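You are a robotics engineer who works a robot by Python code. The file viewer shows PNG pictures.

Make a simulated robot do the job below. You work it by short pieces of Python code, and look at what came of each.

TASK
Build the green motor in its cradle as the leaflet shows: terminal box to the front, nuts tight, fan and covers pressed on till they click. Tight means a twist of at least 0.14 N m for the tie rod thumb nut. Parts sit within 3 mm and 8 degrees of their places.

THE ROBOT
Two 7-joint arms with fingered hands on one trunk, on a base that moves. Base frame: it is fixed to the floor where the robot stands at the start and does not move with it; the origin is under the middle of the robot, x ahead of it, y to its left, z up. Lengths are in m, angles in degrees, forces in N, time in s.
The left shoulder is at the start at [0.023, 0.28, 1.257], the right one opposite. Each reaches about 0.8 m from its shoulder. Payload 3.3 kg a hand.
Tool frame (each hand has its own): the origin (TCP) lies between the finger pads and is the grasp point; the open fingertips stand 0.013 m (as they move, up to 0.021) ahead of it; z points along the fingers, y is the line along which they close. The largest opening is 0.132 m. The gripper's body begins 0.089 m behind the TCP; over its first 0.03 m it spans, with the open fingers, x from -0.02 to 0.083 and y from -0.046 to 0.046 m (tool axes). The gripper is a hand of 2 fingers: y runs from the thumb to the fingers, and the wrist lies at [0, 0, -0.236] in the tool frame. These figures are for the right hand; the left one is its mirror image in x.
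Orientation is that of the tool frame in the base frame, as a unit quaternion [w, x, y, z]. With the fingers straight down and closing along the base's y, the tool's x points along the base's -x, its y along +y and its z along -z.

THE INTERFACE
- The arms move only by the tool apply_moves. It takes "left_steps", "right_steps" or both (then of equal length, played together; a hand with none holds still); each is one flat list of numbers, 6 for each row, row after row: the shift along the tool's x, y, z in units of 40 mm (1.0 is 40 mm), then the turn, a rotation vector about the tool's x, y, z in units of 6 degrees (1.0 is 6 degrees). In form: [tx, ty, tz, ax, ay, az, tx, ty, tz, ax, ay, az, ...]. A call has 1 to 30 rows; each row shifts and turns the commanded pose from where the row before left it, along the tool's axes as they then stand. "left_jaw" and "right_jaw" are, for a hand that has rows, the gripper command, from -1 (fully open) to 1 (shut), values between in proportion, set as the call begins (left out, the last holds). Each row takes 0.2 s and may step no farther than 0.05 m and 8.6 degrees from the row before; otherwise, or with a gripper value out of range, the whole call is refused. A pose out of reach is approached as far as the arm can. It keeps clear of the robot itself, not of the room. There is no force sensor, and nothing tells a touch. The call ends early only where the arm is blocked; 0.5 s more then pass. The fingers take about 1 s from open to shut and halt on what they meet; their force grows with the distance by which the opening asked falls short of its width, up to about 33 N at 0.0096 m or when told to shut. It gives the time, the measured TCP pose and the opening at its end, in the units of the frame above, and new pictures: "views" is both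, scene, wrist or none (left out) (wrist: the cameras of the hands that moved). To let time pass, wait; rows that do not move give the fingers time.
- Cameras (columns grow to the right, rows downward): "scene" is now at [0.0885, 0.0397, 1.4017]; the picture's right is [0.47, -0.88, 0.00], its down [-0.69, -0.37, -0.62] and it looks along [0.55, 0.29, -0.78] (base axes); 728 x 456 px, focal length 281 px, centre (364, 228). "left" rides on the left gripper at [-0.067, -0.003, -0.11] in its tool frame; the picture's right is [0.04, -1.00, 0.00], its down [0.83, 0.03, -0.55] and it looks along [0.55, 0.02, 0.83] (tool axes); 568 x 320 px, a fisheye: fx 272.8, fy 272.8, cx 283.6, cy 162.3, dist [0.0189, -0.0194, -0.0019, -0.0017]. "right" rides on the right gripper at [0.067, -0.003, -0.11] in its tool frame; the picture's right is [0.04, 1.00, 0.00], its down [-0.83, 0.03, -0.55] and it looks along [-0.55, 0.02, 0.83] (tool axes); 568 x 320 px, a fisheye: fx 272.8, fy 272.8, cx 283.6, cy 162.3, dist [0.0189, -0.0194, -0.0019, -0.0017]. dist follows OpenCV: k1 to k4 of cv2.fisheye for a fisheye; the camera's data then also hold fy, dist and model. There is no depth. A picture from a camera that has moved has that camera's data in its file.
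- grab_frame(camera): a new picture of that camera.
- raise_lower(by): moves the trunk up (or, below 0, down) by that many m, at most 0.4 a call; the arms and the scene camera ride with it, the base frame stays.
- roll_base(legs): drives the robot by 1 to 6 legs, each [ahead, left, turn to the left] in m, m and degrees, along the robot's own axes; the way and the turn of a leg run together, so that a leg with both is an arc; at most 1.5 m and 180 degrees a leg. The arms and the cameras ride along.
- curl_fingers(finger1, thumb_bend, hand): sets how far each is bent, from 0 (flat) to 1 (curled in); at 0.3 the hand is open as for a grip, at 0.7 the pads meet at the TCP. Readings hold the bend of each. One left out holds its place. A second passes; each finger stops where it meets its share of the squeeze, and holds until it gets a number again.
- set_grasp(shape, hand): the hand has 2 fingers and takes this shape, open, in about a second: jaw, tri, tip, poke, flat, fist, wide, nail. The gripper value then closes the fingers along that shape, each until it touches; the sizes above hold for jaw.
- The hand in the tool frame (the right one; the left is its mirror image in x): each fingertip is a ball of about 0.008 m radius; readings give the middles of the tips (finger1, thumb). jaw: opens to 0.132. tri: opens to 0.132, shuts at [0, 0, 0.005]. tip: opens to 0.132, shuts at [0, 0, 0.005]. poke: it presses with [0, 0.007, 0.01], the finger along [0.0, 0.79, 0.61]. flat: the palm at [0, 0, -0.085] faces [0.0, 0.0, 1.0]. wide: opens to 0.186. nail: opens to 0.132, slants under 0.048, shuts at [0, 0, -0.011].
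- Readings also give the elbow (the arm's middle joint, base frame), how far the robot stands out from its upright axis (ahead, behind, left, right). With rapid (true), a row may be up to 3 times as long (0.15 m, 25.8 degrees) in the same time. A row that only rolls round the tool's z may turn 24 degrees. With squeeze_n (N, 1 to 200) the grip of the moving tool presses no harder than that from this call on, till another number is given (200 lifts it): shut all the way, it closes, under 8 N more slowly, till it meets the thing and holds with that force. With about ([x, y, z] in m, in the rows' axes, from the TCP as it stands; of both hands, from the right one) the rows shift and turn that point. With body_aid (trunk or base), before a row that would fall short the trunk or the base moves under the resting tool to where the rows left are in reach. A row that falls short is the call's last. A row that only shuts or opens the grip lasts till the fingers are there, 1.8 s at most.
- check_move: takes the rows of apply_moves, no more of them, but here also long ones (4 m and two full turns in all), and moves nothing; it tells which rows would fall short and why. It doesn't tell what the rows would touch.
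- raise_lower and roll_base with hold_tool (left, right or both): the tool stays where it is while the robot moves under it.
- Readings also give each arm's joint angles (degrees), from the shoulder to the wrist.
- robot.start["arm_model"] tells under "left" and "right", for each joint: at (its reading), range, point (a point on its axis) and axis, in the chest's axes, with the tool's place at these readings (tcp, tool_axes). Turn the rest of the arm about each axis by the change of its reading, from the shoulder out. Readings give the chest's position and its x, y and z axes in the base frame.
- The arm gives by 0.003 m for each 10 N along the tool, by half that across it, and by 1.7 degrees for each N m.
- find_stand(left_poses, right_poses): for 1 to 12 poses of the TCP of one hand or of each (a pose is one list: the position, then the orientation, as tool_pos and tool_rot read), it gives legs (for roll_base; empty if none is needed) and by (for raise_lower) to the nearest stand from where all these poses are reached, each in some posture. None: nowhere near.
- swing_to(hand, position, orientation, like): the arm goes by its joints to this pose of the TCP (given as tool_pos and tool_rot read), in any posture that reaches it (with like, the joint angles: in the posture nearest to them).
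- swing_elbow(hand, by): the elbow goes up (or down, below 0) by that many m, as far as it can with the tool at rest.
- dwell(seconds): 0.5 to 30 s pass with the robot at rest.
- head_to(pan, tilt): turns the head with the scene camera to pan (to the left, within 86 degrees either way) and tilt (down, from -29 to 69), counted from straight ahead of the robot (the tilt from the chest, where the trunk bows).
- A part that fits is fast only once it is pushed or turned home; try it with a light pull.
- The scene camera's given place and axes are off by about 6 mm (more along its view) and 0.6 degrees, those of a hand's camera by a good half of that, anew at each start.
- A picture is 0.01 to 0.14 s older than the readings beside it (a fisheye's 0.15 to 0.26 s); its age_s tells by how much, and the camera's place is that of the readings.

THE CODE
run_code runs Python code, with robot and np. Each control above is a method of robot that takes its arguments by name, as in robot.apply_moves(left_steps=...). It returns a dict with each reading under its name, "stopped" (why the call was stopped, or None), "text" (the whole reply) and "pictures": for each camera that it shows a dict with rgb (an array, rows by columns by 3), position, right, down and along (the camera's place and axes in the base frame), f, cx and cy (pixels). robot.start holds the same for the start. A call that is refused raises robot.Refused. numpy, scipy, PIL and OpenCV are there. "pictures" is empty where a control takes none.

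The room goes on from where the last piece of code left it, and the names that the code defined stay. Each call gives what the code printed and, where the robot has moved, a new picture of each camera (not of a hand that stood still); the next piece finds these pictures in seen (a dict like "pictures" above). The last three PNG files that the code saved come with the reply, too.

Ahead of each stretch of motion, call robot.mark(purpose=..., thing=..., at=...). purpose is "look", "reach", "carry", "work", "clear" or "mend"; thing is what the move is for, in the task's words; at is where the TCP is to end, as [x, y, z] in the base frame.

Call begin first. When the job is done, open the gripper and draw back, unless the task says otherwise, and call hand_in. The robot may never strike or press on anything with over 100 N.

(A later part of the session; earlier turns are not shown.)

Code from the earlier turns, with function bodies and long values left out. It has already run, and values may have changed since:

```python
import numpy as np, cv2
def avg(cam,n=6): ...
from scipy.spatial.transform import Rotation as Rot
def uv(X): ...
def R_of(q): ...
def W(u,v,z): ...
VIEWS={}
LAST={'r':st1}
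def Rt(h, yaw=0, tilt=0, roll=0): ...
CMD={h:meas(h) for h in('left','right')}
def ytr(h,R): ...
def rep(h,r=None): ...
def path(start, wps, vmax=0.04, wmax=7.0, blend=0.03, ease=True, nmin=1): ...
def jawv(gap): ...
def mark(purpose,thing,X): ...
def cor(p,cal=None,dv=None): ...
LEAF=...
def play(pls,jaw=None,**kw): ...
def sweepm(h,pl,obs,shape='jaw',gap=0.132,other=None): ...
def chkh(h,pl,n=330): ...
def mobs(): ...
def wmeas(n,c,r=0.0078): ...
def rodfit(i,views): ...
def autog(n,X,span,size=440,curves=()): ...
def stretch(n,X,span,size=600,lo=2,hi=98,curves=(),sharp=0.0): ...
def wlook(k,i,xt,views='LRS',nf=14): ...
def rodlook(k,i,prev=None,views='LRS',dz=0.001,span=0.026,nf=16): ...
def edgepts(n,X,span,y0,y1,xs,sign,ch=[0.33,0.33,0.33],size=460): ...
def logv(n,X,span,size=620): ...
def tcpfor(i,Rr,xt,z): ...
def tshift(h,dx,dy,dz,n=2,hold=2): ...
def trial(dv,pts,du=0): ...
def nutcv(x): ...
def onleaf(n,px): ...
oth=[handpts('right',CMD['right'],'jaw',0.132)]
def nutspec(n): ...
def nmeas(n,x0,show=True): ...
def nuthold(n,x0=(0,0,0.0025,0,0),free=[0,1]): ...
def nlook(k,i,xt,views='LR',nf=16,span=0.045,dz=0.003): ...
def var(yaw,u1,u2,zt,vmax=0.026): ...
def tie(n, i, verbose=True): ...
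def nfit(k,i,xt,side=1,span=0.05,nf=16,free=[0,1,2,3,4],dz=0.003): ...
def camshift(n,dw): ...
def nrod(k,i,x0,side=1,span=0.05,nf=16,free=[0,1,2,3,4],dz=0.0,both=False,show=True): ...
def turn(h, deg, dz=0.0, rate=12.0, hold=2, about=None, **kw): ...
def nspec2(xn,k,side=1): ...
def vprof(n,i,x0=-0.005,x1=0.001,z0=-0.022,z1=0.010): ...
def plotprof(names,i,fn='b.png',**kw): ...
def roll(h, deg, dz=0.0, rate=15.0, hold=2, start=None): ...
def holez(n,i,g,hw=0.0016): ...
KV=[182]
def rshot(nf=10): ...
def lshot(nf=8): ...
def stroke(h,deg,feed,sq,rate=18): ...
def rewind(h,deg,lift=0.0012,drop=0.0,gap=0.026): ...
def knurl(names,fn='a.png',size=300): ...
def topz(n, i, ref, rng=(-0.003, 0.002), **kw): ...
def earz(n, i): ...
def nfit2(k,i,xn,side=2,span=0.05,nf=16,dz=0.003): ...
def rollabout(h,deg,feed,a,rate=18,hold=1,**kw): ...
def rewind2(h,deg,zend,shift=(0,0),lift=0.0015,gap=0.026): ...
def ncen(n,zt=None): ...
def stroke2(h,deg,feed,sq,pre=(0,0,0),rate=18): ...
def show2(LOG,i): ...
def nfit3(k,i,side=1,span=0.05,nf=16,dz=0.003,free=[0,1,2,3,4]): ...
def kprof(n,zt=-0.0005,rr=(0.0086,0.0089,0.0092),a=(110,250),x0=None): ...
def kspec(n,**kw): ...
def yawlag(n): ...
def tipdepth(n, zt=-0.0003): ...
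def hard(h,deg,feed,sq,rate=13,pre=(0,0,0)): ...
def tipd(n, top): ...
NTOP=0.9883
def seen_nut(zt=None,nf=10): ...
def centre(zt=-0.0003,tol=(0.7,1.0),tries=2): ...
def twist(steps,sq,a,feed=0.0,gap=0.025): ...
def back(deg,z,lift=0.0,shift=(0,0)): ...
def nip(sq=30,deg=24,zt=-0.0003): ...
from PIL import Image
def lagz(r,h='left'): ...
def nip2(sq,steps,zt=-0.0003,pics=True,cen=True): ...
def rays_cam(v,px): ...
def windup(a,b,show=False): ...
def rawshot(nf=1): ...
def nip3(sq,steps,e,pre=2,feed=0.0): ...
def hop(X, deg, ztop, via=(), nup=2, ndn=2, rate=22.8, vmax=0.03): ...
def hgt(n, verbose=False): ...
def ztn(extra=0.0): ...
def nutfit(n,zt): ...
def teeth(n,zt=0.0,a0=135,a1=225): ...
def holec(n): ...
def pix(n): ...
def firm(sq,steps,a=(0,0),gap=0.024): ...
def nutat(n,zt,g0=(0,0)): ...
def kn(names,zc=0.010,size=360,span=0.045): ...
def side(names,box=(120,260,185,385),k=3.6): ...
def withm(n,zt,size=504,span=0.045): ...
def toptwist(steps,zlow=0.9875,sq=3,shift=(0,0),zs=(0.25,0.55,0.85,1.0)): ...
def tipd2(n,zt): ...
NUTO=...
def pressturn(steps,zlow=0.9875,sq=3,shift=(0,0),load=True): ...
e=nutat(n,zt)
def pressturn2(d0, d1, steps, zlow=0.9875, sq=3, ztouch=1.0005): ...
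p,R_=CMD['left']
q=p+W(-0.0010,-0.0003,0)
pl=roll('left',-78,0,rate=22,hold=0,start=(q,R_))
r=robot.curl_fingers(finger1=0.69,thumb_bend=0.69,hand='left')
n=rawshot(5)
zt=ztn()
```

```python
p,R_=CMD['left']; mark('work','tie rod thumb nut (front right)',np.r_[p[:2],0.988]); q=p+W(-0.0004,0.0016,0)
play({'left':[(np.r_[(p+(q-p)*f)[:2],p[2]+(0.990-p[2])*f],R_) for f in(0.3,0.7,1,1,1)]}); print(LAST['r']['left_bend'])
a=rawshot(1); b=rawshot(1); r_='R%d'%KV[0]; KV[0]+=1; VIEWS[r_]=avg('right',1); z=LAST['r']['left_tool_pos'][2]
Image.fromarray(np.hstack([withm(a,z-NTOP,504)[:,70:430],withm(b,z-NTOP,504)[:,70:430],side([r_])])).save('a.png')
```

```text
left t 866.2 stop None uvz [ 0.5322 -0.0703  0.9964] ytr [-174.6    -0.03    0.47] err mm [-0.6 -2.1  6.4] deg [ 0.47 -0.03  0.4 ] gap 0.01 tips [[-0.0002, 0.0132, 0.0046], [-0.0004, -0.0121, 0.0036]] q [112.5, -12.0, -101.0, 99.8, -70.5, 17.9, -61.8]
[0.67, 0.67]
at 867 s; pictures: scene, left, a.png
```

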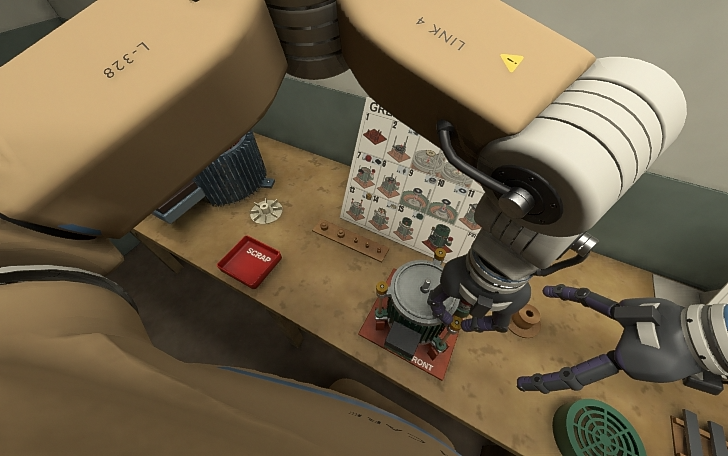

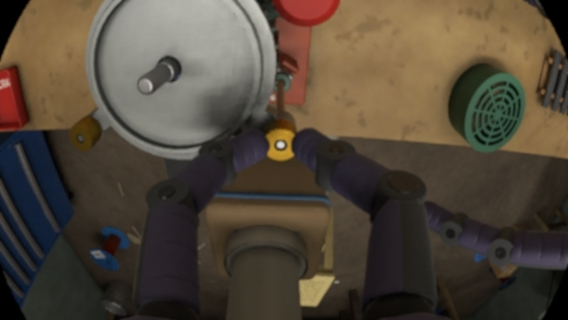

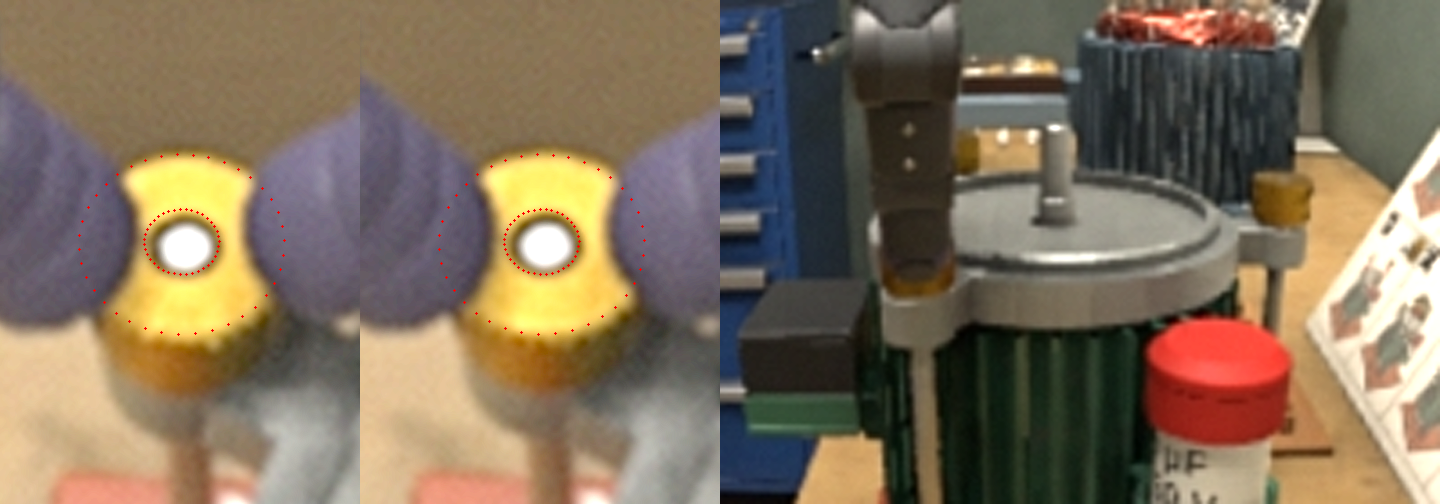

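```python
p,R_=CMD['left']; q=p+W(0.0003,-0.0010,0)
play({'left':[(np.r_[(p+(q-p)*f)[:2],p[2]+(1.0015-p[2])*f],R_) for f in(0.5,1,1)]})
r=robot.curl_fingers(finger1=0.702,thumb_bend=0.702,hand='left'); LAST['r']=r; rep('left'); print(r['left_bend'])
n=rawshot(4); zt=ztn(); e=nutat(n,zt); print(n,zt,e); Image.fromarray(withm(n,zt)).save('a.png')
```

```text
left t 871.8 stop None uvz [ 0.5317 -0.0692  1.0018] ytr [-174.72    0.02    0.11] err mm [-1.5  0.1  0.3] deg [0.11 0.02 0.52] gap 0.0048 tips [[-0.0001, 0.0104, 0.0052], [-0.0003, -0.0094, 0.0039]] q [113.3, -12.1, -100.2, 99.8, -71.1, 18.9, -61.7]
left t 872.9 stop None uvz [ 0.5318 -0.0691  1.0021] ytr [-174.72    0.02    0.11] err mm [-1.3  0.1  0.6] deg [0.11 0.02 0.52] gap 0.0026 tips [[0.0005, 0.0087, 0.0058], [0.0, -0.0093, 0.0042]] q [113.3, -12.1, -100.2, 99.8, -71.2, 19.0, -61.7]
[0.69, 0.7]
L302 0.013950000000000129 [ 4.4  -3.65]
at 874 s; pictures: scene, left, a.png
```

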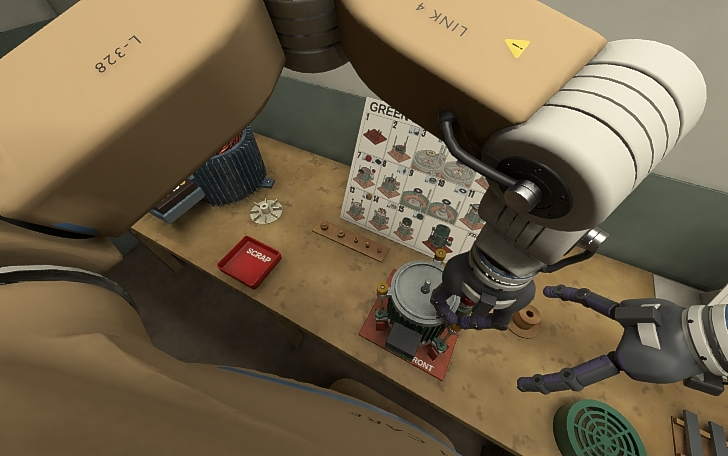

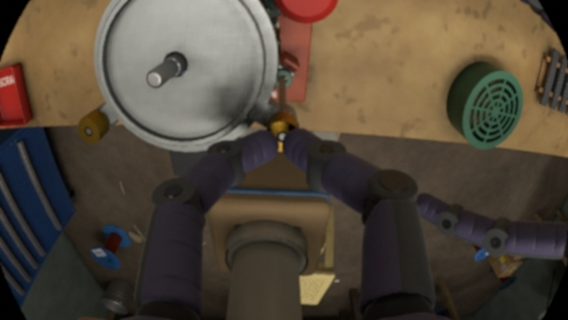

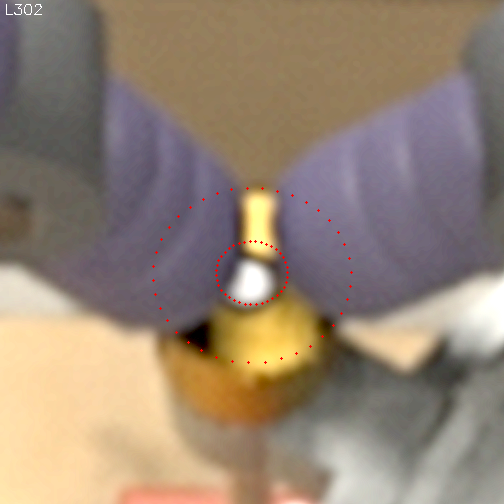

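```python
p,R_=CMD['left']; print(uv(p))
play({'left':[(W(0.5337,-0.0698,0.9995),R_),(W(0.5334,-0.0693,0.995),R_),(W(0.5330,-0.0686,0.990),R_)]+[(W(0.5328,-0.0682,0.9875),R_)]*3}); print(LAST['r']['left_bend'])
a=rawshot(1); b=rawshot(1); r_='R%d'%KV[0]; KV[0]+=1; VIEWS[r_]=avg('right',1); z=LAST['r']['left_tool_pos'][2]
Image.fromarray(np.hstack([withm(a,z-NTOP,504)[:,70:430],withm(b,z-NTOP,504)[:,70:430],side([r_])])).save('a.png')
tp=np.array(LAST['r']['left_fingertips']); good=tp[0,1]>0.006 and tp[1,1]<-0.006 and tp[0,1]-tp[1,1]<0.0225 and z>0.9935
if good:
    p,R_=CMD['left']; pl=[]; t_=0
    for s in [8,18,20,16,8]:
        t_+=s; pl.append((p,R_*Rot.from_euler('z',t_,degrees=True)))
    play({'left':pl+[pl[-1]]}); print(LAST['r']['left_bend'])
    a=rawshot(1); b=rawshot(1); r_='R%d'%KV[0]; KV[0]+=1; VIEWS[r_]=avg('right',1); z=LAST['r']['left_tool_pos'][2]
    Image.fromarray(np.hstack([withm(a,z-NTOP,504)[:,70:430],withm(b,z-NTOP,504)[:,70:430],side([r_])])).save('b.png')
```

```text
[ 0.5332 -0.0692  1.0015]
STOPPED stopped in row 6 (left hand): the arm was blocked; the commanded pose is now the measured one ['stopped in row 6 (left hand): the arm was blocked; the commanded pose is now the measured one']
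wanted [ 0.5328 -0.0682  0.9875]
left t 878.7 stop stopped in row 6 (left hand): the arm was blocked; the commanded pose is now the measured one uvz [ 0.5323 -0.0697  1.    ] ytr [-174.6    -0.07    0.25] err mm [0. 0. 0.] deg [0. 0. 0.] gap 0.0023 tips [[0.0005, 0.0087, 0.0058], [-0.0005, -0.008, 0.0046]] q [113.0, -12.1, -100.5, 99.5, -71.0, 18.6, -61.9]
[0.69, 0.7]
left t 882.1 stop None uvz [ 0.5338 -0.0701  1.0019] ytr [115.39  -0.3    0.11] err mm [ 1.6 -0.4  1.9] deg [ 0.1  -0.05  0.01] gap 0.0007 tips [[-0.0004, 0.0076, 0.0064], [0.0004, -0.009, 0.0048]] q [119.6, -13.2, -107.3, 101.3, -60.5, 22.5, -128.5]
[0.7, 0.7]
at 883 s; pictures: scene, left, a.png, b.png
```

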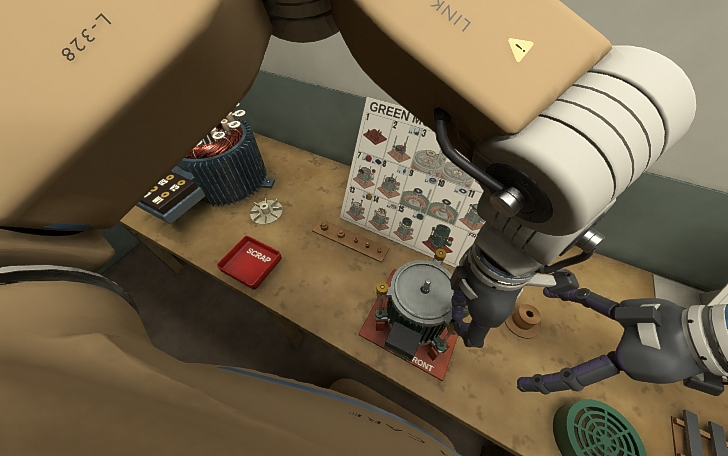

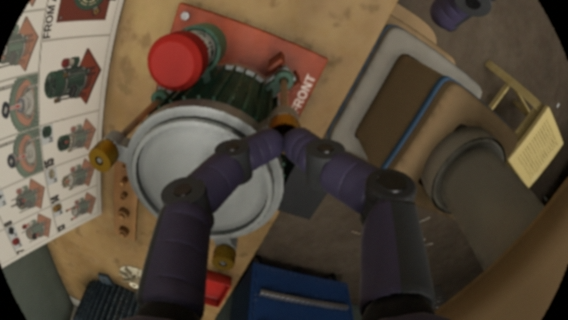

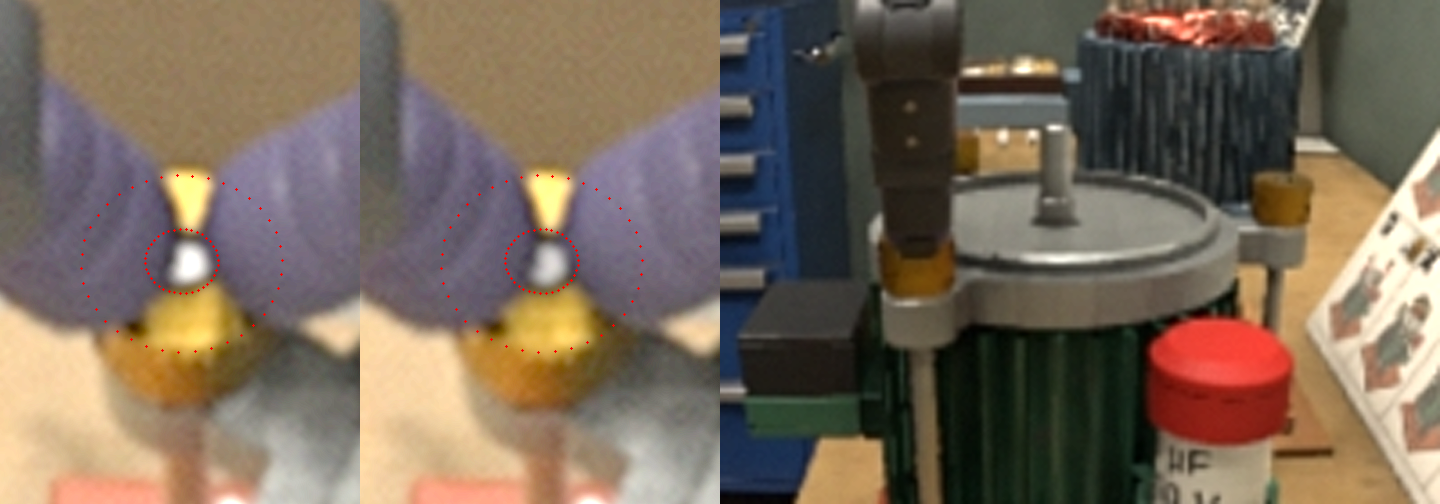

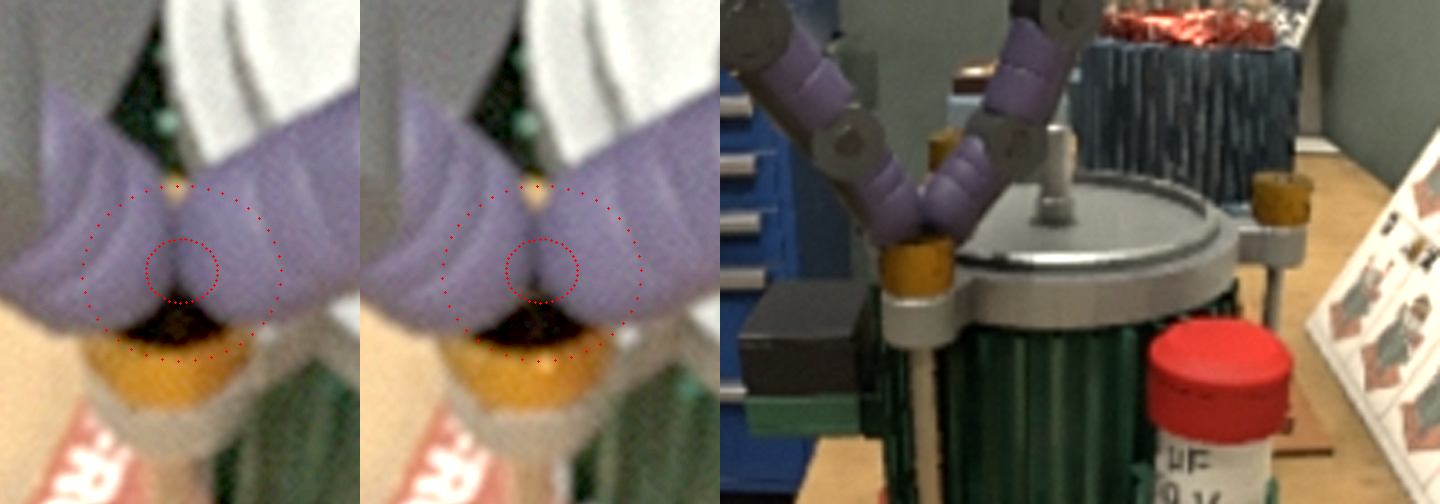

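```python
CMD['left']=(CMD['left'][0],Rt('left',ytr('left',CMD['left'][1])[0]+0.0,0,0))
p,R_=CMD['left']; print(uv(p),ytr('left',R_))
Rv=Rt('left',-183,0,0); q=W(0.5334,-0.0695,1.004)
# the measured pose became the command after the stop: square it up again on the way
CMD['left']=(p,R_of(np.array([0,0,0,0.])+np.array(VIEWS[a]['cmd'][1].as_quat())[[3,0,1,2]]))
R0=CMD['left'][1]; R1=Rt('left',ytr('left',R0)[0]+7,0,0)
pl=[(q,R1)]; y1=ytr('left',R1)[0]
for y_ in np.linspace(y1,171,4)[1:]: pl.append((q,Rt('left',y_,0,0)))
pl+=[(W(0.5334,-0.0695,1.002),Rv)]
play({'left':pl}); r=robot.curl_fingers(finger1=0.693,thumb_bend=0.693,hand='left'); LAST['r']=r; rep('left'); print(r['left_bend'])
n=rawshot(4); zt=ztn(); Image.fromarray(withm(n,zt)).save('a.png')
```

```text
[ 0.5323 -0.0697  1.    ] [115.4   0.    0. ]
left t 888.1 stop None uvz [ 0.5342 -0.0695  1.0035] ytr [177.18  -0.24  -0.09] err mm [0.8 0.  1.5] deg [-0.09 -0.24 -0.18] gap 0.0 tips [[0.0002, 0.0057, 0.0077], [-0.0007, -0.0086, 0.0061]] q [113.6, -12.2, -100.4, 99.5, -71.2, 19.0, -70.1]
left t 889.4 stop None uvz [ 0.5322 -0.0713  1.0007] ytr [176.95  -0.11   0.01] err mm [-1.2 -1.8 -1.3] deg [ 0.01 -0.11  0.05] gap 0.0055 tips [[-0.0002, 0.0103, 0.0054], [0.0004, -0.0098, 0.0045]] q [113.2, -12.2, -100.6, 99.5, -70.9, 18.8, -70.2]
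[0.68, 0.69]
at 891 s; pictures: scene, left, a.png
```

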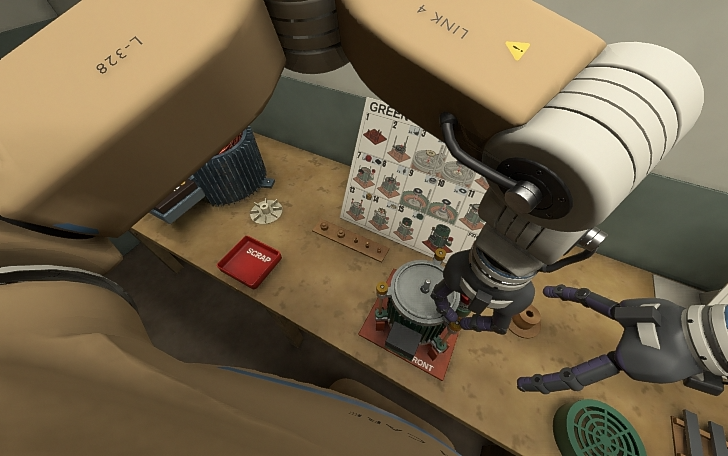

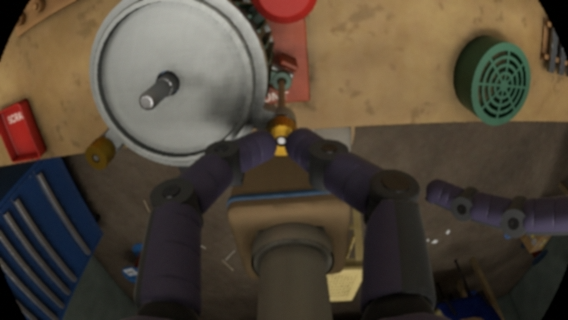

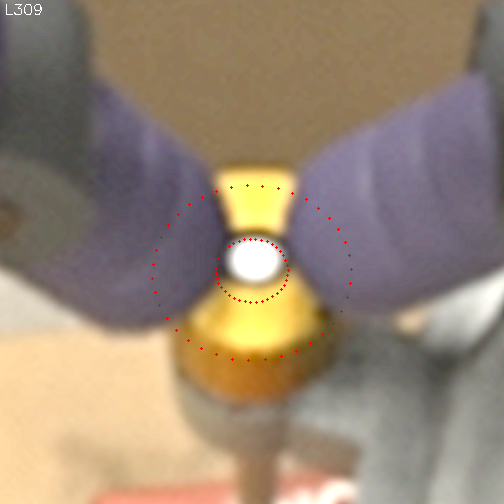

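```python
def rimturn(P0,P1,steps=(18,20,16,8),zlow=0.9875,zend=0.990):
    p,R_=CMD['left']; rz=lambda t_:R_*Rot.from_euler('z',t_,degrees=True); pl=[]
    for f,t_ in[(0.0,0),(0.4,0),(0.8,3),(1.0,10)]: pl.append((np.r_[(P0+(P1-P0)*f)[:2],0.9995+(zlow-0.9995)*f],rz(t_)))
    for s in steps:
        t_+=s; pl.append((np.r_[P1[:2],zlow],rz(t_)))
    pl+=[(np.r_[P1[:2],zend],rz(t_+2))]*2
    r=play({'left':pl}); print(r['left_bend']); a=rawshot(1); r_='R%d'%KV[0]; KV[0]+=1; VIEWS[r_]=avg('right',1); z=r['left_tool_pos'][2]
    p,R_=CMD['left']; play({'left':[(np.r_[P0[:2],z_],R_) for z_ in(0.999,1.005,1.006,1.006)]},{'left':jawv(0.012)}); c=rawshot(4)
    Image.fromarray(np.hstack([withm(a,z-NTOP,504)[:,70:430],withm(c,ztn(),504)[:,70:430],side([r_])])).save('a.png'); print(c,tipd2(c,ztn())); return a,c
r=robot.curl_fingers(finger1=0.701,thumb_bend=0.701,hand='left'); LAST['r']=r; rep('left')
if 0.0012<r['left_finger_gap']<0.0045:
    mark('work','tie rod thumb nut (front right)',W(0.5328,-0.0683,0.9875)); rimturn(W(0.5329,-0.0694,1),W(0.5328,-0.0683,1))
```

```text
left t 895.3 stop None uvz [ 0.5331 -0.0698  1.0016] ytr [176.95  -0.11   0.01] err mm [-0.3 -0.3 -0.4] deg [ 0.01 -0.11  0.05] gap 0.0023 tips [[-0.0008, 0.0094, 0.0052], [0.0004, -0.009, 0.005]] q [113.3, -12.3, -100.6, 99.4, -71.0, 18.8, -70.2]
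left t 897.8 stop None uvz [ 0.5332 -0.0712  0.9966] ytr [103.18  -0.59   0.31] err mm [ 0.4 -2.9  6.6] deg [ 0.31 -0.59 -0.18] gap 0.004 tips [[0.0003, 0.01, 0.0043], [0.0005, -0.0092, 0.0042]] q [120.6, -13.5, -109.8, 101.4, -57.0, 23.1, -140.2]
[0.69, 0.69]
left t 899.7 stop None uvz [ 0.5333 -0.0704  1.0035] ytr [102.93  -0.06   0.1 ] err mm [ 0.4 -1.  -2.5] deg [ 0.1  -0.06  0.07] gap 0.012 tips [[-0.0005, 0.0136, 0.0044], [0.0001, -0.0161, 0.0049]] q [121.7, -13.5, -108.9, 101.7, -57.6, 24.1, -139.9]
L312 (-0.84, 0.44, array([ 0.26, -1.4 ]))
at 900 s; pictures: scene, left, a.png
```

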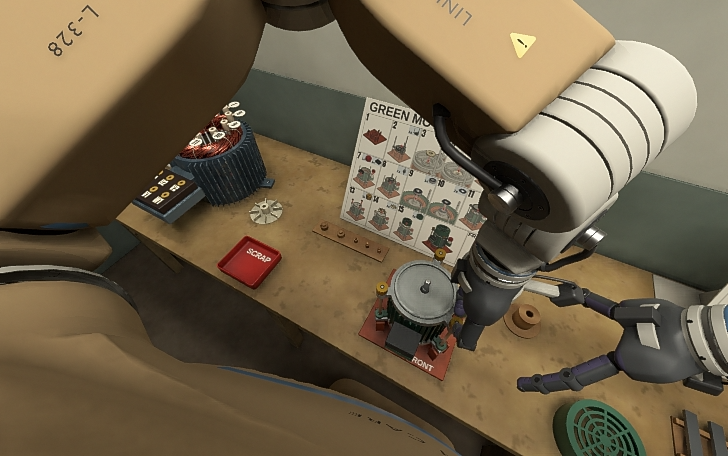

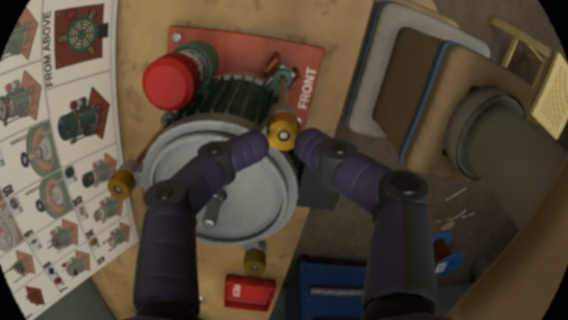

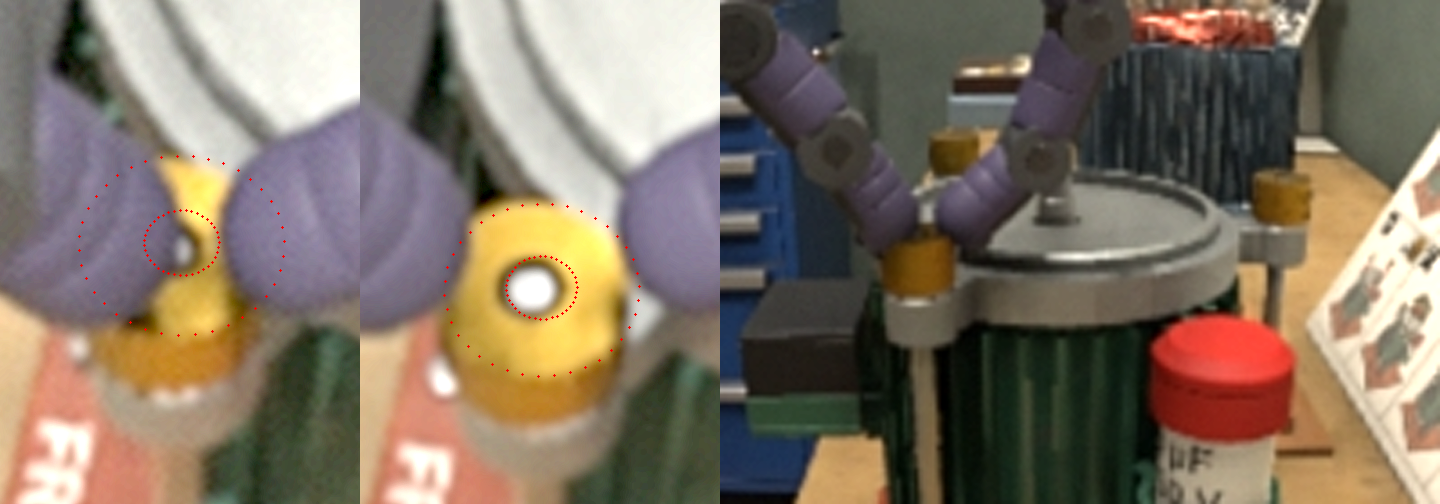

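```python
n=rshot(10); KV[0]+=1
Rn=[k for k in VIEWS if k[0]=='R' and k[1:].isdigit() and int(k[1:])>=183]; print(Rn)
def prof(n):
    v=VIEWS[n]; I=v['rgb'].astype(np.float32); sub=I[150:215,305:355]; y=np.clip((sub[...,0]-sub[...,2])/(sub[...,0]+sub[...,2]+10)-0.3,0,1)*(sub[...,0]>50)
    m=y[25:].sum(0); xs=np.arange(50); k=np.convolve(m,np.ones(15),'same').argmax(); cx=305+k
    P_=cv2.resize(I[150:215,cx-5:cx+6].mean(1)[:,None,:],(1,650),interpolation=cv2.INTER_CUBIC)[:,0]; return cx,P_
ims=[]
for k in Rn:
    cx,P_=prof(k); im=cv2.resize(VIEWS[k]['rgb'][150:215,cx-14:cx+15],None,fx=4,fy=4,interpolation=cv2.INTER_CUBIC)[::-1,::-1].astype(np.float32)*1.6
    im=np.clip(im,0,255).astype(np.uint8).copy(); cv2.putText(im,k,(2,12),0,0.45,(255,255,255),1); ims.append(im)
while len(ims)%12: ims.append(ims[0]*0)
Image.fromarray(np.vstack([np.hstack(ims[i:i+12]) for i in range(0,len(ims),12)])).save('a.png')
```

```text
['R183', 'R185', 'R187', 'R189', 'R190', 'R191', 'R192', 'R193', 'R194', 'R197', 'R198', 'R199', 'R200', 'R201', 'R202', 'R203', 'R204', 'R205', 'R207', 'R209', 'R211', 'R212', 'R216', 'R217', 'R218', 'R219', 'R220', 'R222', 'R224', 'R226', 'R228', 'R230', 'R231', 'R232', 'R233', 'R236', 'R237', 'R238', 'R239', 'R243', 'R246', 'R251', 'R257', 'R267', 'R271', 'R273', 'R277', 'R279', 'R281', 'R284', 'R289', 'R293', 'R296', 'R301', 'R305', 'R308', 'R311', 'R313']
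at 900 s; pictures: a.png
```

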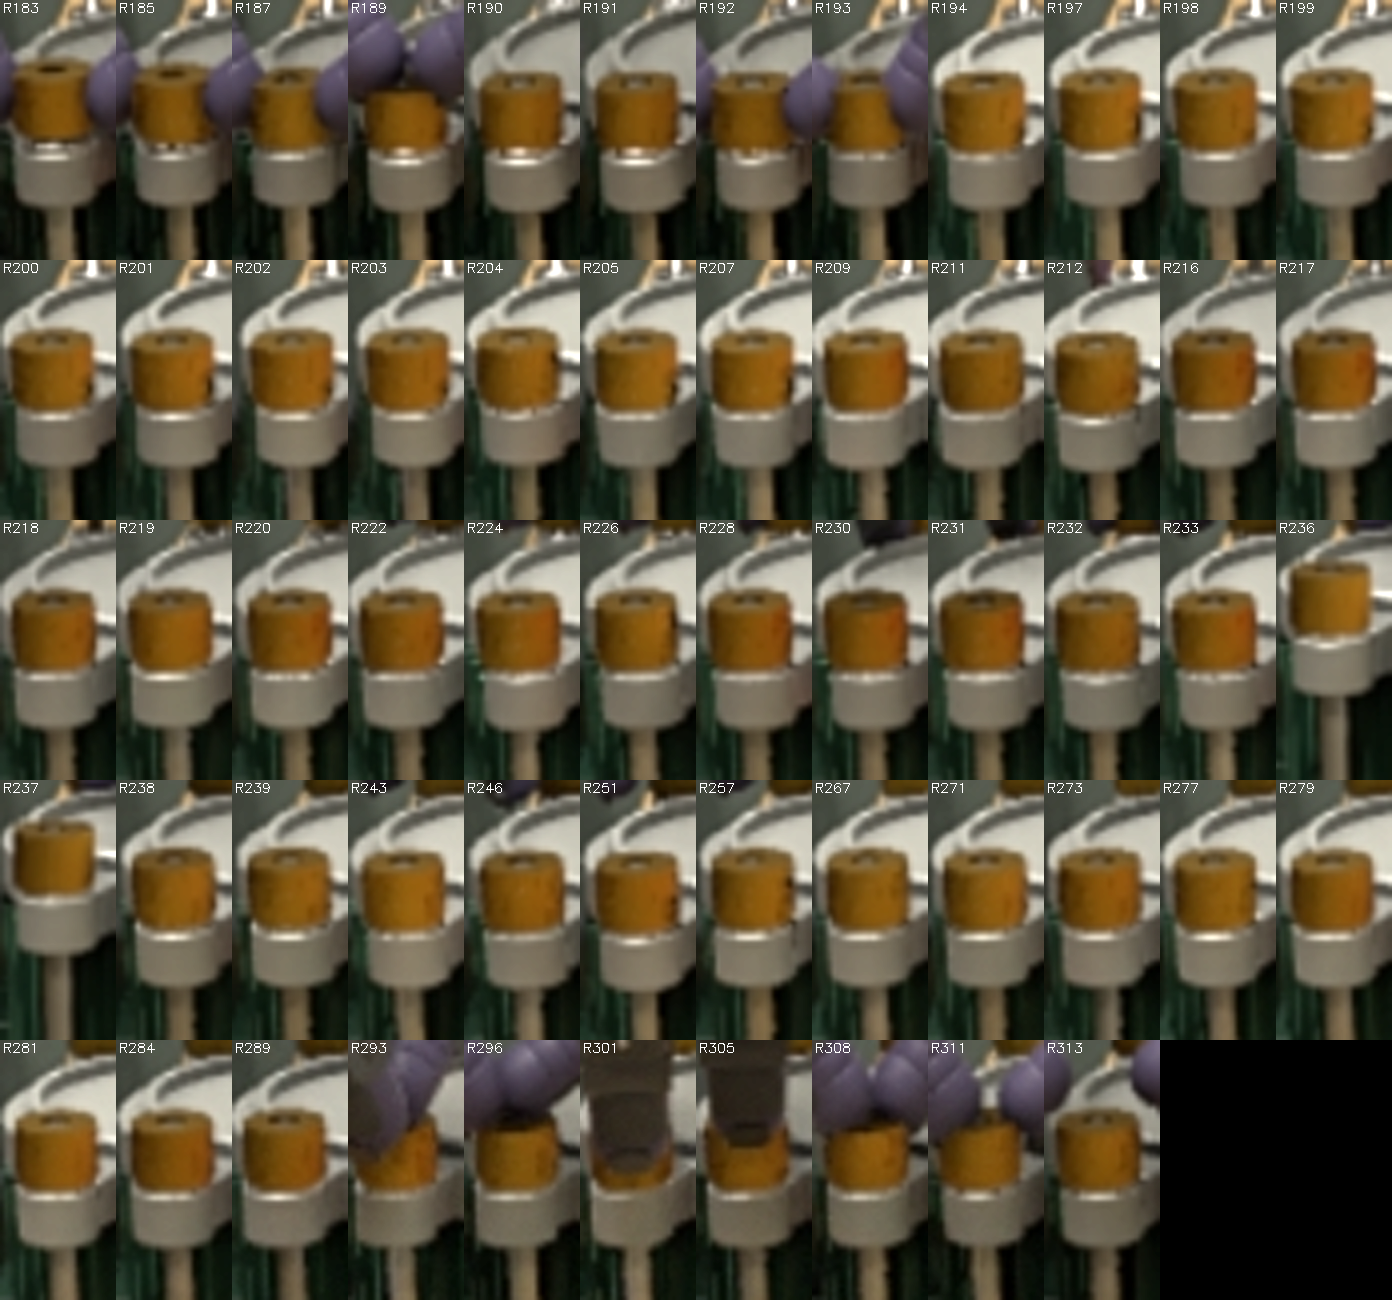

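```python
def nutrel(k):
    I=VIEWS[k]['rgb'].astype(np.float32); cx,_=prof(k)
    def edge(col,y0,y1,sg):
        s=cv2.resize(col[:,None],(1,len(col)*20),interpolation=cv2.INTER_CUBIC)[:,0]; s=cv2.GaussianBlur(s[:,None],(0,0),8)[:,0]; g=np.gradient(s)*sg; j=int(y0*20)+g[int(y0*20):int(y1*20)].argmax(); w=np.clip(g[j-25:j+26]-0.5*g[j],0,None); return ((np.arange(j-25,j+26)*w).sum()/w.sum()+0.5)/20-0.5
    Y=(I[...,0]-I[...,2]); L=I.mean(2)
    yb=edge(Y[:,cx-4:cx+5].mean(1),170,185,+1); yt=edge(Y[:,cx-5:cx+6].mean(1),190,203,-1)
    ye=np.mean([edge(L[:,x0:x0+2].mean(1),158,172,+1) for x0 in(cx+4,cx-8)])
    return yb-ye,yt-ye,ye
for k in Rn:
    if k in('R189','R236','R237','R293','R296','R301','R305','R308','R311'): continue
    print(k,np.round(nutrel(k),2),end=' | ')
```

```text
R183 [ 16.53  36.54 163.41] | R185 [ 15.07  35.14 163.65] | R187 [ 13.86  34.41 163.38] | R190 [ 15.27  29.7  161.97] | R191 [ 15.27  29.77 161.98] | R192 [ 14.25  29.09 162.62] | R193 [ 13.7   28.62 163.34] | R194 [ 14.15  29.22 162.56] | R197 [ 13.68  33.87 163.49] | R198 [ 13.91  33.97 163.28] | R199 [ 13.7   33.87 163.47] | R200 [ 13.65  33.75 163.56] | R201 [ 13.9   28.8  163.24] | R202 [ 13.67  33.81 163.44] | R203 [ 13.64  33.88 163.43] | R204 [ 13.68  33.8  163.96] | R205 [ 13.99  28.92 163.09] | R207 [ 13.93  28.88 163.12] | R209 [ 13.91  33.93 163.11] | R211 [ 14.    33.95 163.07] | R212 [ 13.81  34.08 162.31] | R216 [ 13.73  28.61 163.38] | R217 [ 13.85  28.79 163.2 ] | R218 [ 13.79  28.68 163.32] | R219 [ 13.64  28.53 163.44] | R220 [ 13.89  28.68 163.2 ] | R222 [ 13.78  28.68 163.21] | R224 [ 14.66  29.54 162.33] | R226 [ 14.31  29.33 162.81] | R228 [ 14.26  29.14 162.79] | R230 [ 14.49  29.18 162.57] | R231 [ 14.47  29.15 162.63] | R232 [ 14.6   29.42 162.41] | R233 [ 14.28  29.25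 162.75] | R238 [ 14.24  29.22 163.4 ] | R239 [ 14.29  34.24 163.5 ] | R243 [ 13.93  28.79 162.97] | R246 [ 13.99  28.79 162.88] | R251 [ 13.95  29.22 162.36] | R257 [ 13.72  33.95 163.55] | R267 [ 13.68  34.03 163.54] | R271 [ 13.8   28.78 163.26] | R273 [ 13.85  28.84 163.35] | R277 [ 13.67  28.76 163.46] | R279 [ 13.84  33.93 163.21] | R281 [ 13.82  33.76 163.2 ] | R284 [ 13.75  33.78 163.3 ] | R289 [ 13.5   28.55 163.6 ] | R313 [ 13.69  28.51 163.45] |
at 900 s; pictures: none, as the robot has not moved
```

```python
XC=W(0.5332,0.0500,1.003); Ry=lambda y_:Rt('left',y_,0,0)
pl=path(CMD['left'],[(W(0.5335,-0.062,1.018),Ry(110)),(W(0.5335,0.040,1.018),Ry(168)),(XC,Ry(178))],vmax=0.02,wmax=8.0)
cl=sweepm('left',pl,mobs()+NUTO+[LEAF],gap=0.012,other=oth); ok=chkh('left',pl)
if ok and cl>0.5:
    mark('reach','tie rod thumb nut (front left)',XC); play({'left':pl+[pl[-1]]*2},squeeze_n=20); n=rawshot(5); zt=ztn(); e=nutat(n,zt); print(n,zt,e,tipd2(n,zt))
    Image.fromarray(withm(n,zt)).save('a.png')
```

```text
left clearance mm [('nutC', (1.5, 'distal', 10)), ('nutA', (5.7, 'distal', 0)), ('rod120', (6.0, 'distal', 10)), ('rod240', (9.4, 'distal', 0)), ('shaft', (12.5, 'distal', 4))]
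11 every row is in reach
left t 902.4 stop None uvz [0.5339 0.048  1.001 ] ytr [177.99   0.02   0.23] err mm [ 0.7 -2.  -2. ] deg [0.23 0.02 0.01] gap 0.0121 tips [[-0.0005, 0.0136, 0.0044], [0.0001, -0.0161, 0.0049]] q [115.9, 10.2, -105.2, 123.9, -67.2, 14.5, -68.7]
Traceback (most recent call last):
  File "code412", line 5, in <module>
    mark('reach','tie rod thumb nut (front left)',XC); play({'left':pl+[pl[-1]]*2},squeeze_n=20); n=rawshot(5); zt=ztn(); e=nutat(n,zt); print(n,zt,e,tipd2(n,zt))
                                                                                                                                                      ~~~~~^^^^^^
  File "code398", line 2, in tipd2
    e=nutat(n,zt)*1e-3; return tipd(n,[e[0],e[1],zt])
                               ~~~~^^^^^^^^^^^^^^^^^^
  File "code365", line 7, in tipd
    x=fitp(x,sp,[0,1],[3,3],rad=3,verbose=False); x=fitp(x,sp,[0,1],[3,3],rad=1.5,verbose=False)
  File "code147", line 12, in fitp
    p=P_(sp[0]); E.append((p,sp[1],*edgefind(p,sp[1](x),rad if k<it-1 else min(rad,1.2),**(sp[2] if len(sp)>2 else {}))))
TypeError: 'numpy.ndarray' object is not callable
at 904 s; pictures: scene, left
```

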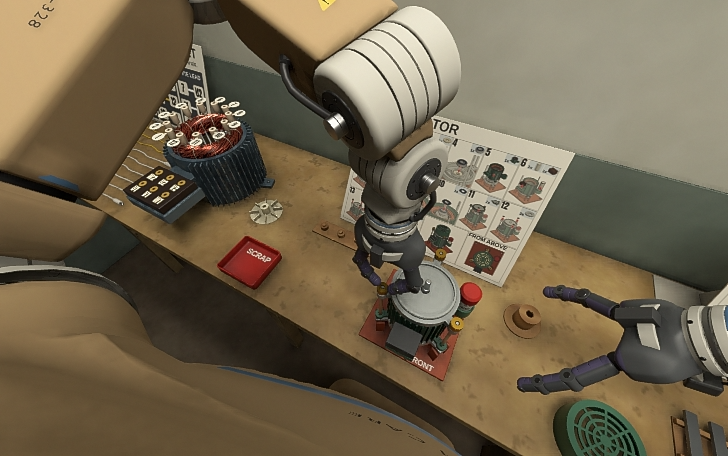

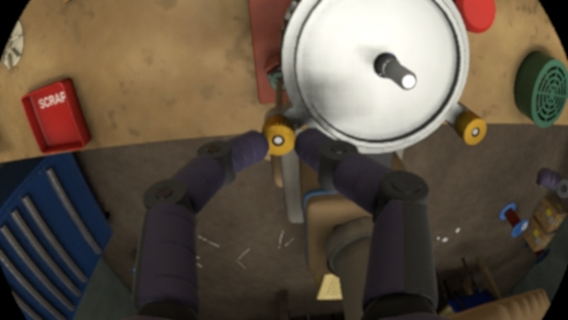

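```python
import linecache,re
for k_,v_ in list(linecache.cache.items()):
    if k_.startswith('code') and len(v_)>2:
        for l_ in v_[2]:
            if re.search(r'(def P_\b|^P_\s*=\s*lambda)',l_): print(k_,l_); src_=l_
exec(src_); print(P_)
n='L%d'%(KV[0]-1); zt=LAST['r']['left_tool_pos'][2]+0.0003-NTOP; print(n,zt,nutat(n,zt),tipd2(n,zt)); Image.fromarray(withm(n,zt)).save('a.png')
```

```text
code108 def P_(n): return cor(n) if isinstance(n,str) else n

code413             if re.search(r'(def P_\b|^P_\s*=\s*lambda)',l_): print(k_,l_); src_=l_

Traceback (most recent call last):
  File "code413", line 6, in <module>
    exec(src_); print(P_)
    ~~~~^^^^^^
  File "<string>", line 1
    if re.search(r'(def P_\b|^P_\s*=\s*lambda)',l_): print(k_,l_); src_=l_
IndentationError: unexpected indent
at 904 s; pictures: none, as the robot has not moved
```

```python
def P_(n): return cor(n) if isinstance(n,str) else n
n='L%d'%(KV[0]-1); zt=LAST['r']['left_tool_pos'][2]+0.0003-NTOP; print(n,zt,nutat(n,zt),tipd2(n,zt)); Image.fromarray(withm(n,zt)).save('a.png')
print([k for k in('side','kn','pix','teeth','prof','hop','firm','holec','hgt','Ry','Rn','Rv','PA','P0','P1','P2','P3','A','D','X') if k in globals()])
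```

```text
L314 0.0129999999999999 [0.65 1.8 ] (-0.14, -0.36, array([0.68, 2.14]))
['side', 'kn', 'pix', 'teeth', 'prof', 'hop', 'firm', 'holec', 'hgt', 'Ry', 'Rn', 'Rv', 'PA', 'P0', 'P1', 'P2', 'P3', 'A', 'D', 'X']
at 904 s; pictures: a.png
```

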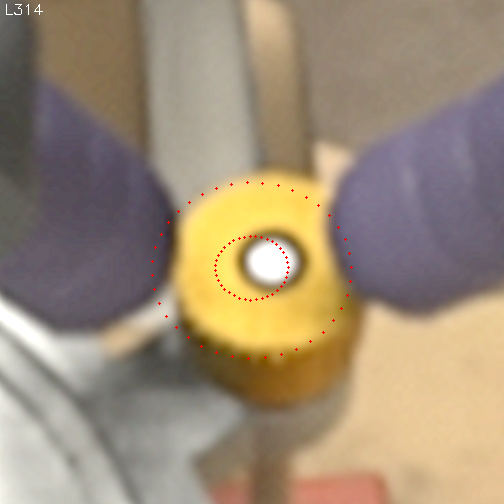

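```python
p,R_=CMD['left']; q=p+W(-0.0006,0.0015,0.0005); play({'left':[(q,R_)]})
r=robot.curl_fingers(finger1=0.700,thumb_bend=0.700,hand='left'); LAST['r']=r; rep('left'); print(r['left_bend'])
n=rawshot(4); zt=r['left_tool_pos'][2]-NTOP; print(zt); Image.fromarray(withm(n,zt)).save('a.png')
```

```text
left t 908.2 stop None uvz [0.5332 0.0502 1.0011] ytr [177.87   0.04   0.34] err mm [ 0.6 -1.3 -2.4] deg [0.34 0.04 0.13] gap 0.0122 tips [[-0.0005, 0.0136, 0.0044], [0.0001, -0.0161, 0.0049]] q [115.9, 10.3, -105.2, 124.3, -67.2, 14.4, -68.5]
left t 909.4 stop None uvz [0.5325 0.0509 1.0005] ytr [177.87   0.02   0.23] err mm [-0.1 -0.6 -3. ] deg [0.23 0.02 0.13] gap 0.0026 tips [[-0.0009, 0.0087, 0.0066], [0.0005, -0.009, 0.0053]] q [115.9, 10.3, -105.2, 124.3, -67.3, 14.6, -68.6]
[0.69, 0.7]
0.012199999999999989
at 911 s; pictures: scene, left, a.png
```

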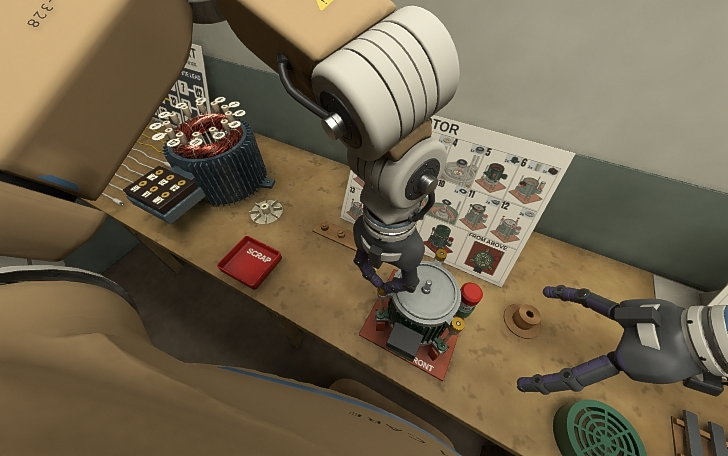

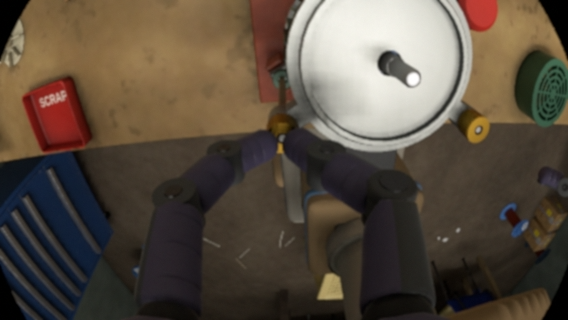

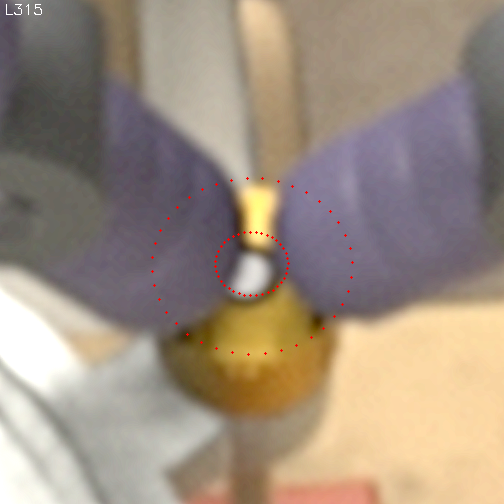

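```python
p,R_=CMD['left']; mark('work','tie rod thumb nut (front left)',np.r_[p[:2],0.9895])
rimturn(p+W(0.0003,-0.0008,0),p+W(-0.0003,0.0,0),zlow=0.9895,zend=0.993)
```

```text
STOPPED stopped in row 6 (left hand): the arm was blocked; the commanded pose is now the measured one ['stopped in row 6 (left hand): the arm was blocked; the commanded pose is now the measured one']
wanted [0.5323 0.0515 0.993 ]
left t 912.6 stop stopped in row 6 (left hand): the arm was blocked; the commanded pose is now the measured one uvz [0.5332 0.0498 1.0012] ytr [169.83  -0.12  -0.11] err mm [0. 0. 0.] deg [0. 0. 0.] gap 0.0029 tips [[-0.0009, 0.0087, 0.0066], [0.0005, -0.009, 0.0053]] q [116.5, 9.7, -105.8, 124.0, -66.8, 14.7, -76.5]
[0.69, 0.7]
left t 914.2 stop None uvz [0.5316 0.0512 0.9998] ytr [169.83  -0.11   0.  ] err mm [-1.3  0.5 -6.2] deg [ 0.11  0.   -0.  ] gap 0.0137 tips [[0.0, 0.0138, 0.0052], [0.0001, -0.0149, 0.0049]] q [116.6, 9.9, -105.6, 124.4, -66.8, 14.7, -76.3]
L318 (-0.34, -0.14, array([ 1.76, -0.16]))
at 914 s; pictures: scene, left, a.png
```

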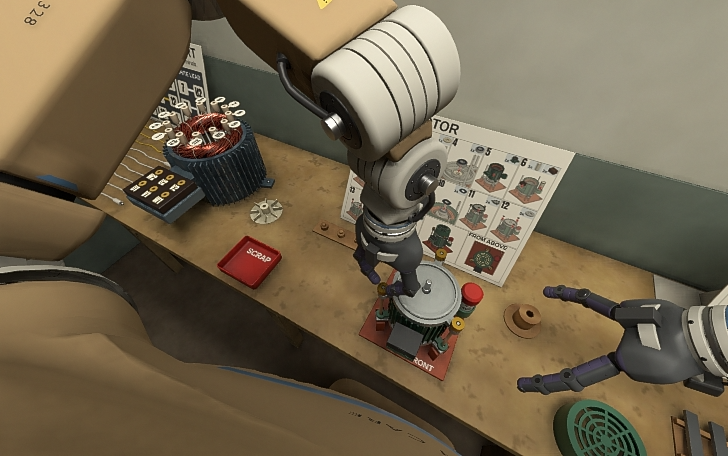

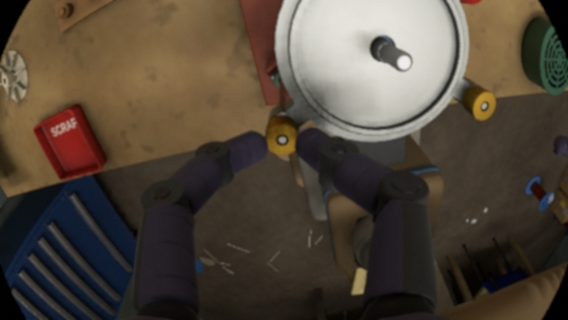

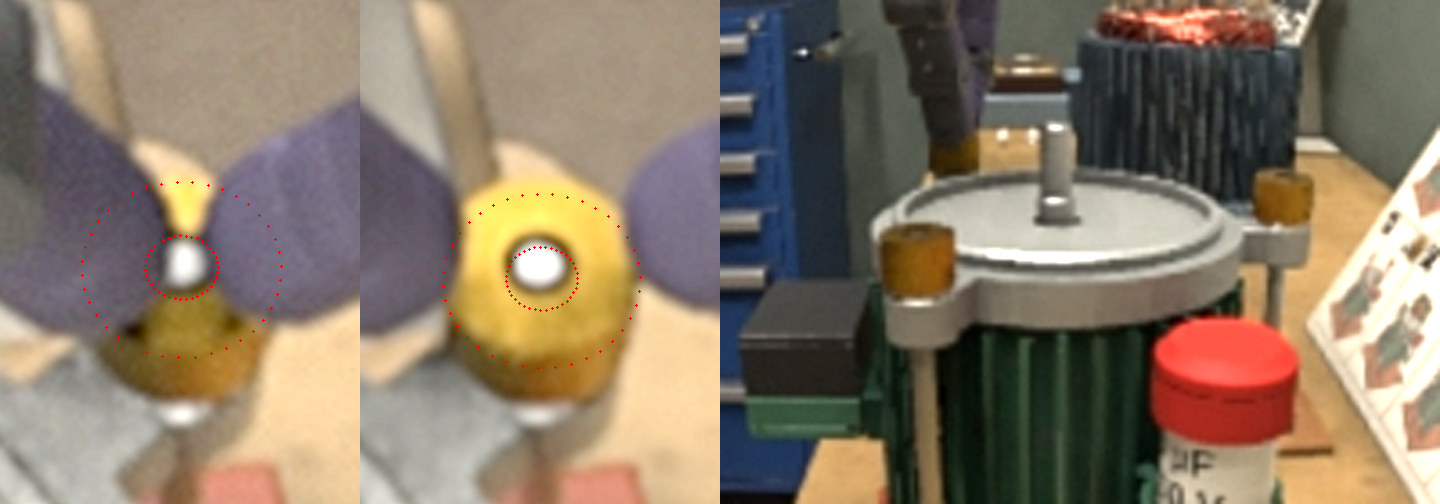

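```python
p,R_=CMD['left']; CMD['left']=(np.r_[p[:2],0.9995],R_); p=CMD['left'][0]; mark('mend','tie rod thumb nut (front left)',np.r_[p[:2],1.002])
play({'left':[(p+W(0.0002,-0.0003,0.0025),Rt('left',172,0,0))]})
r=robot.curl_fingers(finger1=0.700,thumb_bend=0.700,hand='left'); LAST['r']=r; rep('left'); print(r['left_bend'])
n=rawshot(4); zt=r['left_tool_pos'][2]-NTOP; print(zt); Image.fromarray(withm(n,zt)).save('a.png')
```

```text
left t 914.9 stop None uvz [0.5331 0.0498 1.0044] ytr [172.    -0.01  -0.11] err mm [ 0.  -0.6  2.4] deg [-0.11 -0.01 -0.  ] gap 0.0137 tips [[0.0, 0.0138, 0.0052], [0.0001, -0.0149, 0.0049]] q [116.9, 10.1, -105.2, 124.1, -67.1, 15.4, -74.5]
left t 915.8 stop None uvz [0.5329 0.0493 1.0043] ytr [171.77  -0.01  -0.11] err mm [-0.2 -1.1  2.3] deg [-0.11 -0.01  0.23] gap 0.0028 tips [[-0.0002, 0.0095, 0.0064], [0.0002, -0.0096, 0.0048]] q [116.9, 10.0, -105.2, 124.1, -67.1, 15.4, -74.5]
[0.69, 0.7]
0.016000000000000014
at 916 s; pictures: scene, left, a.png
```

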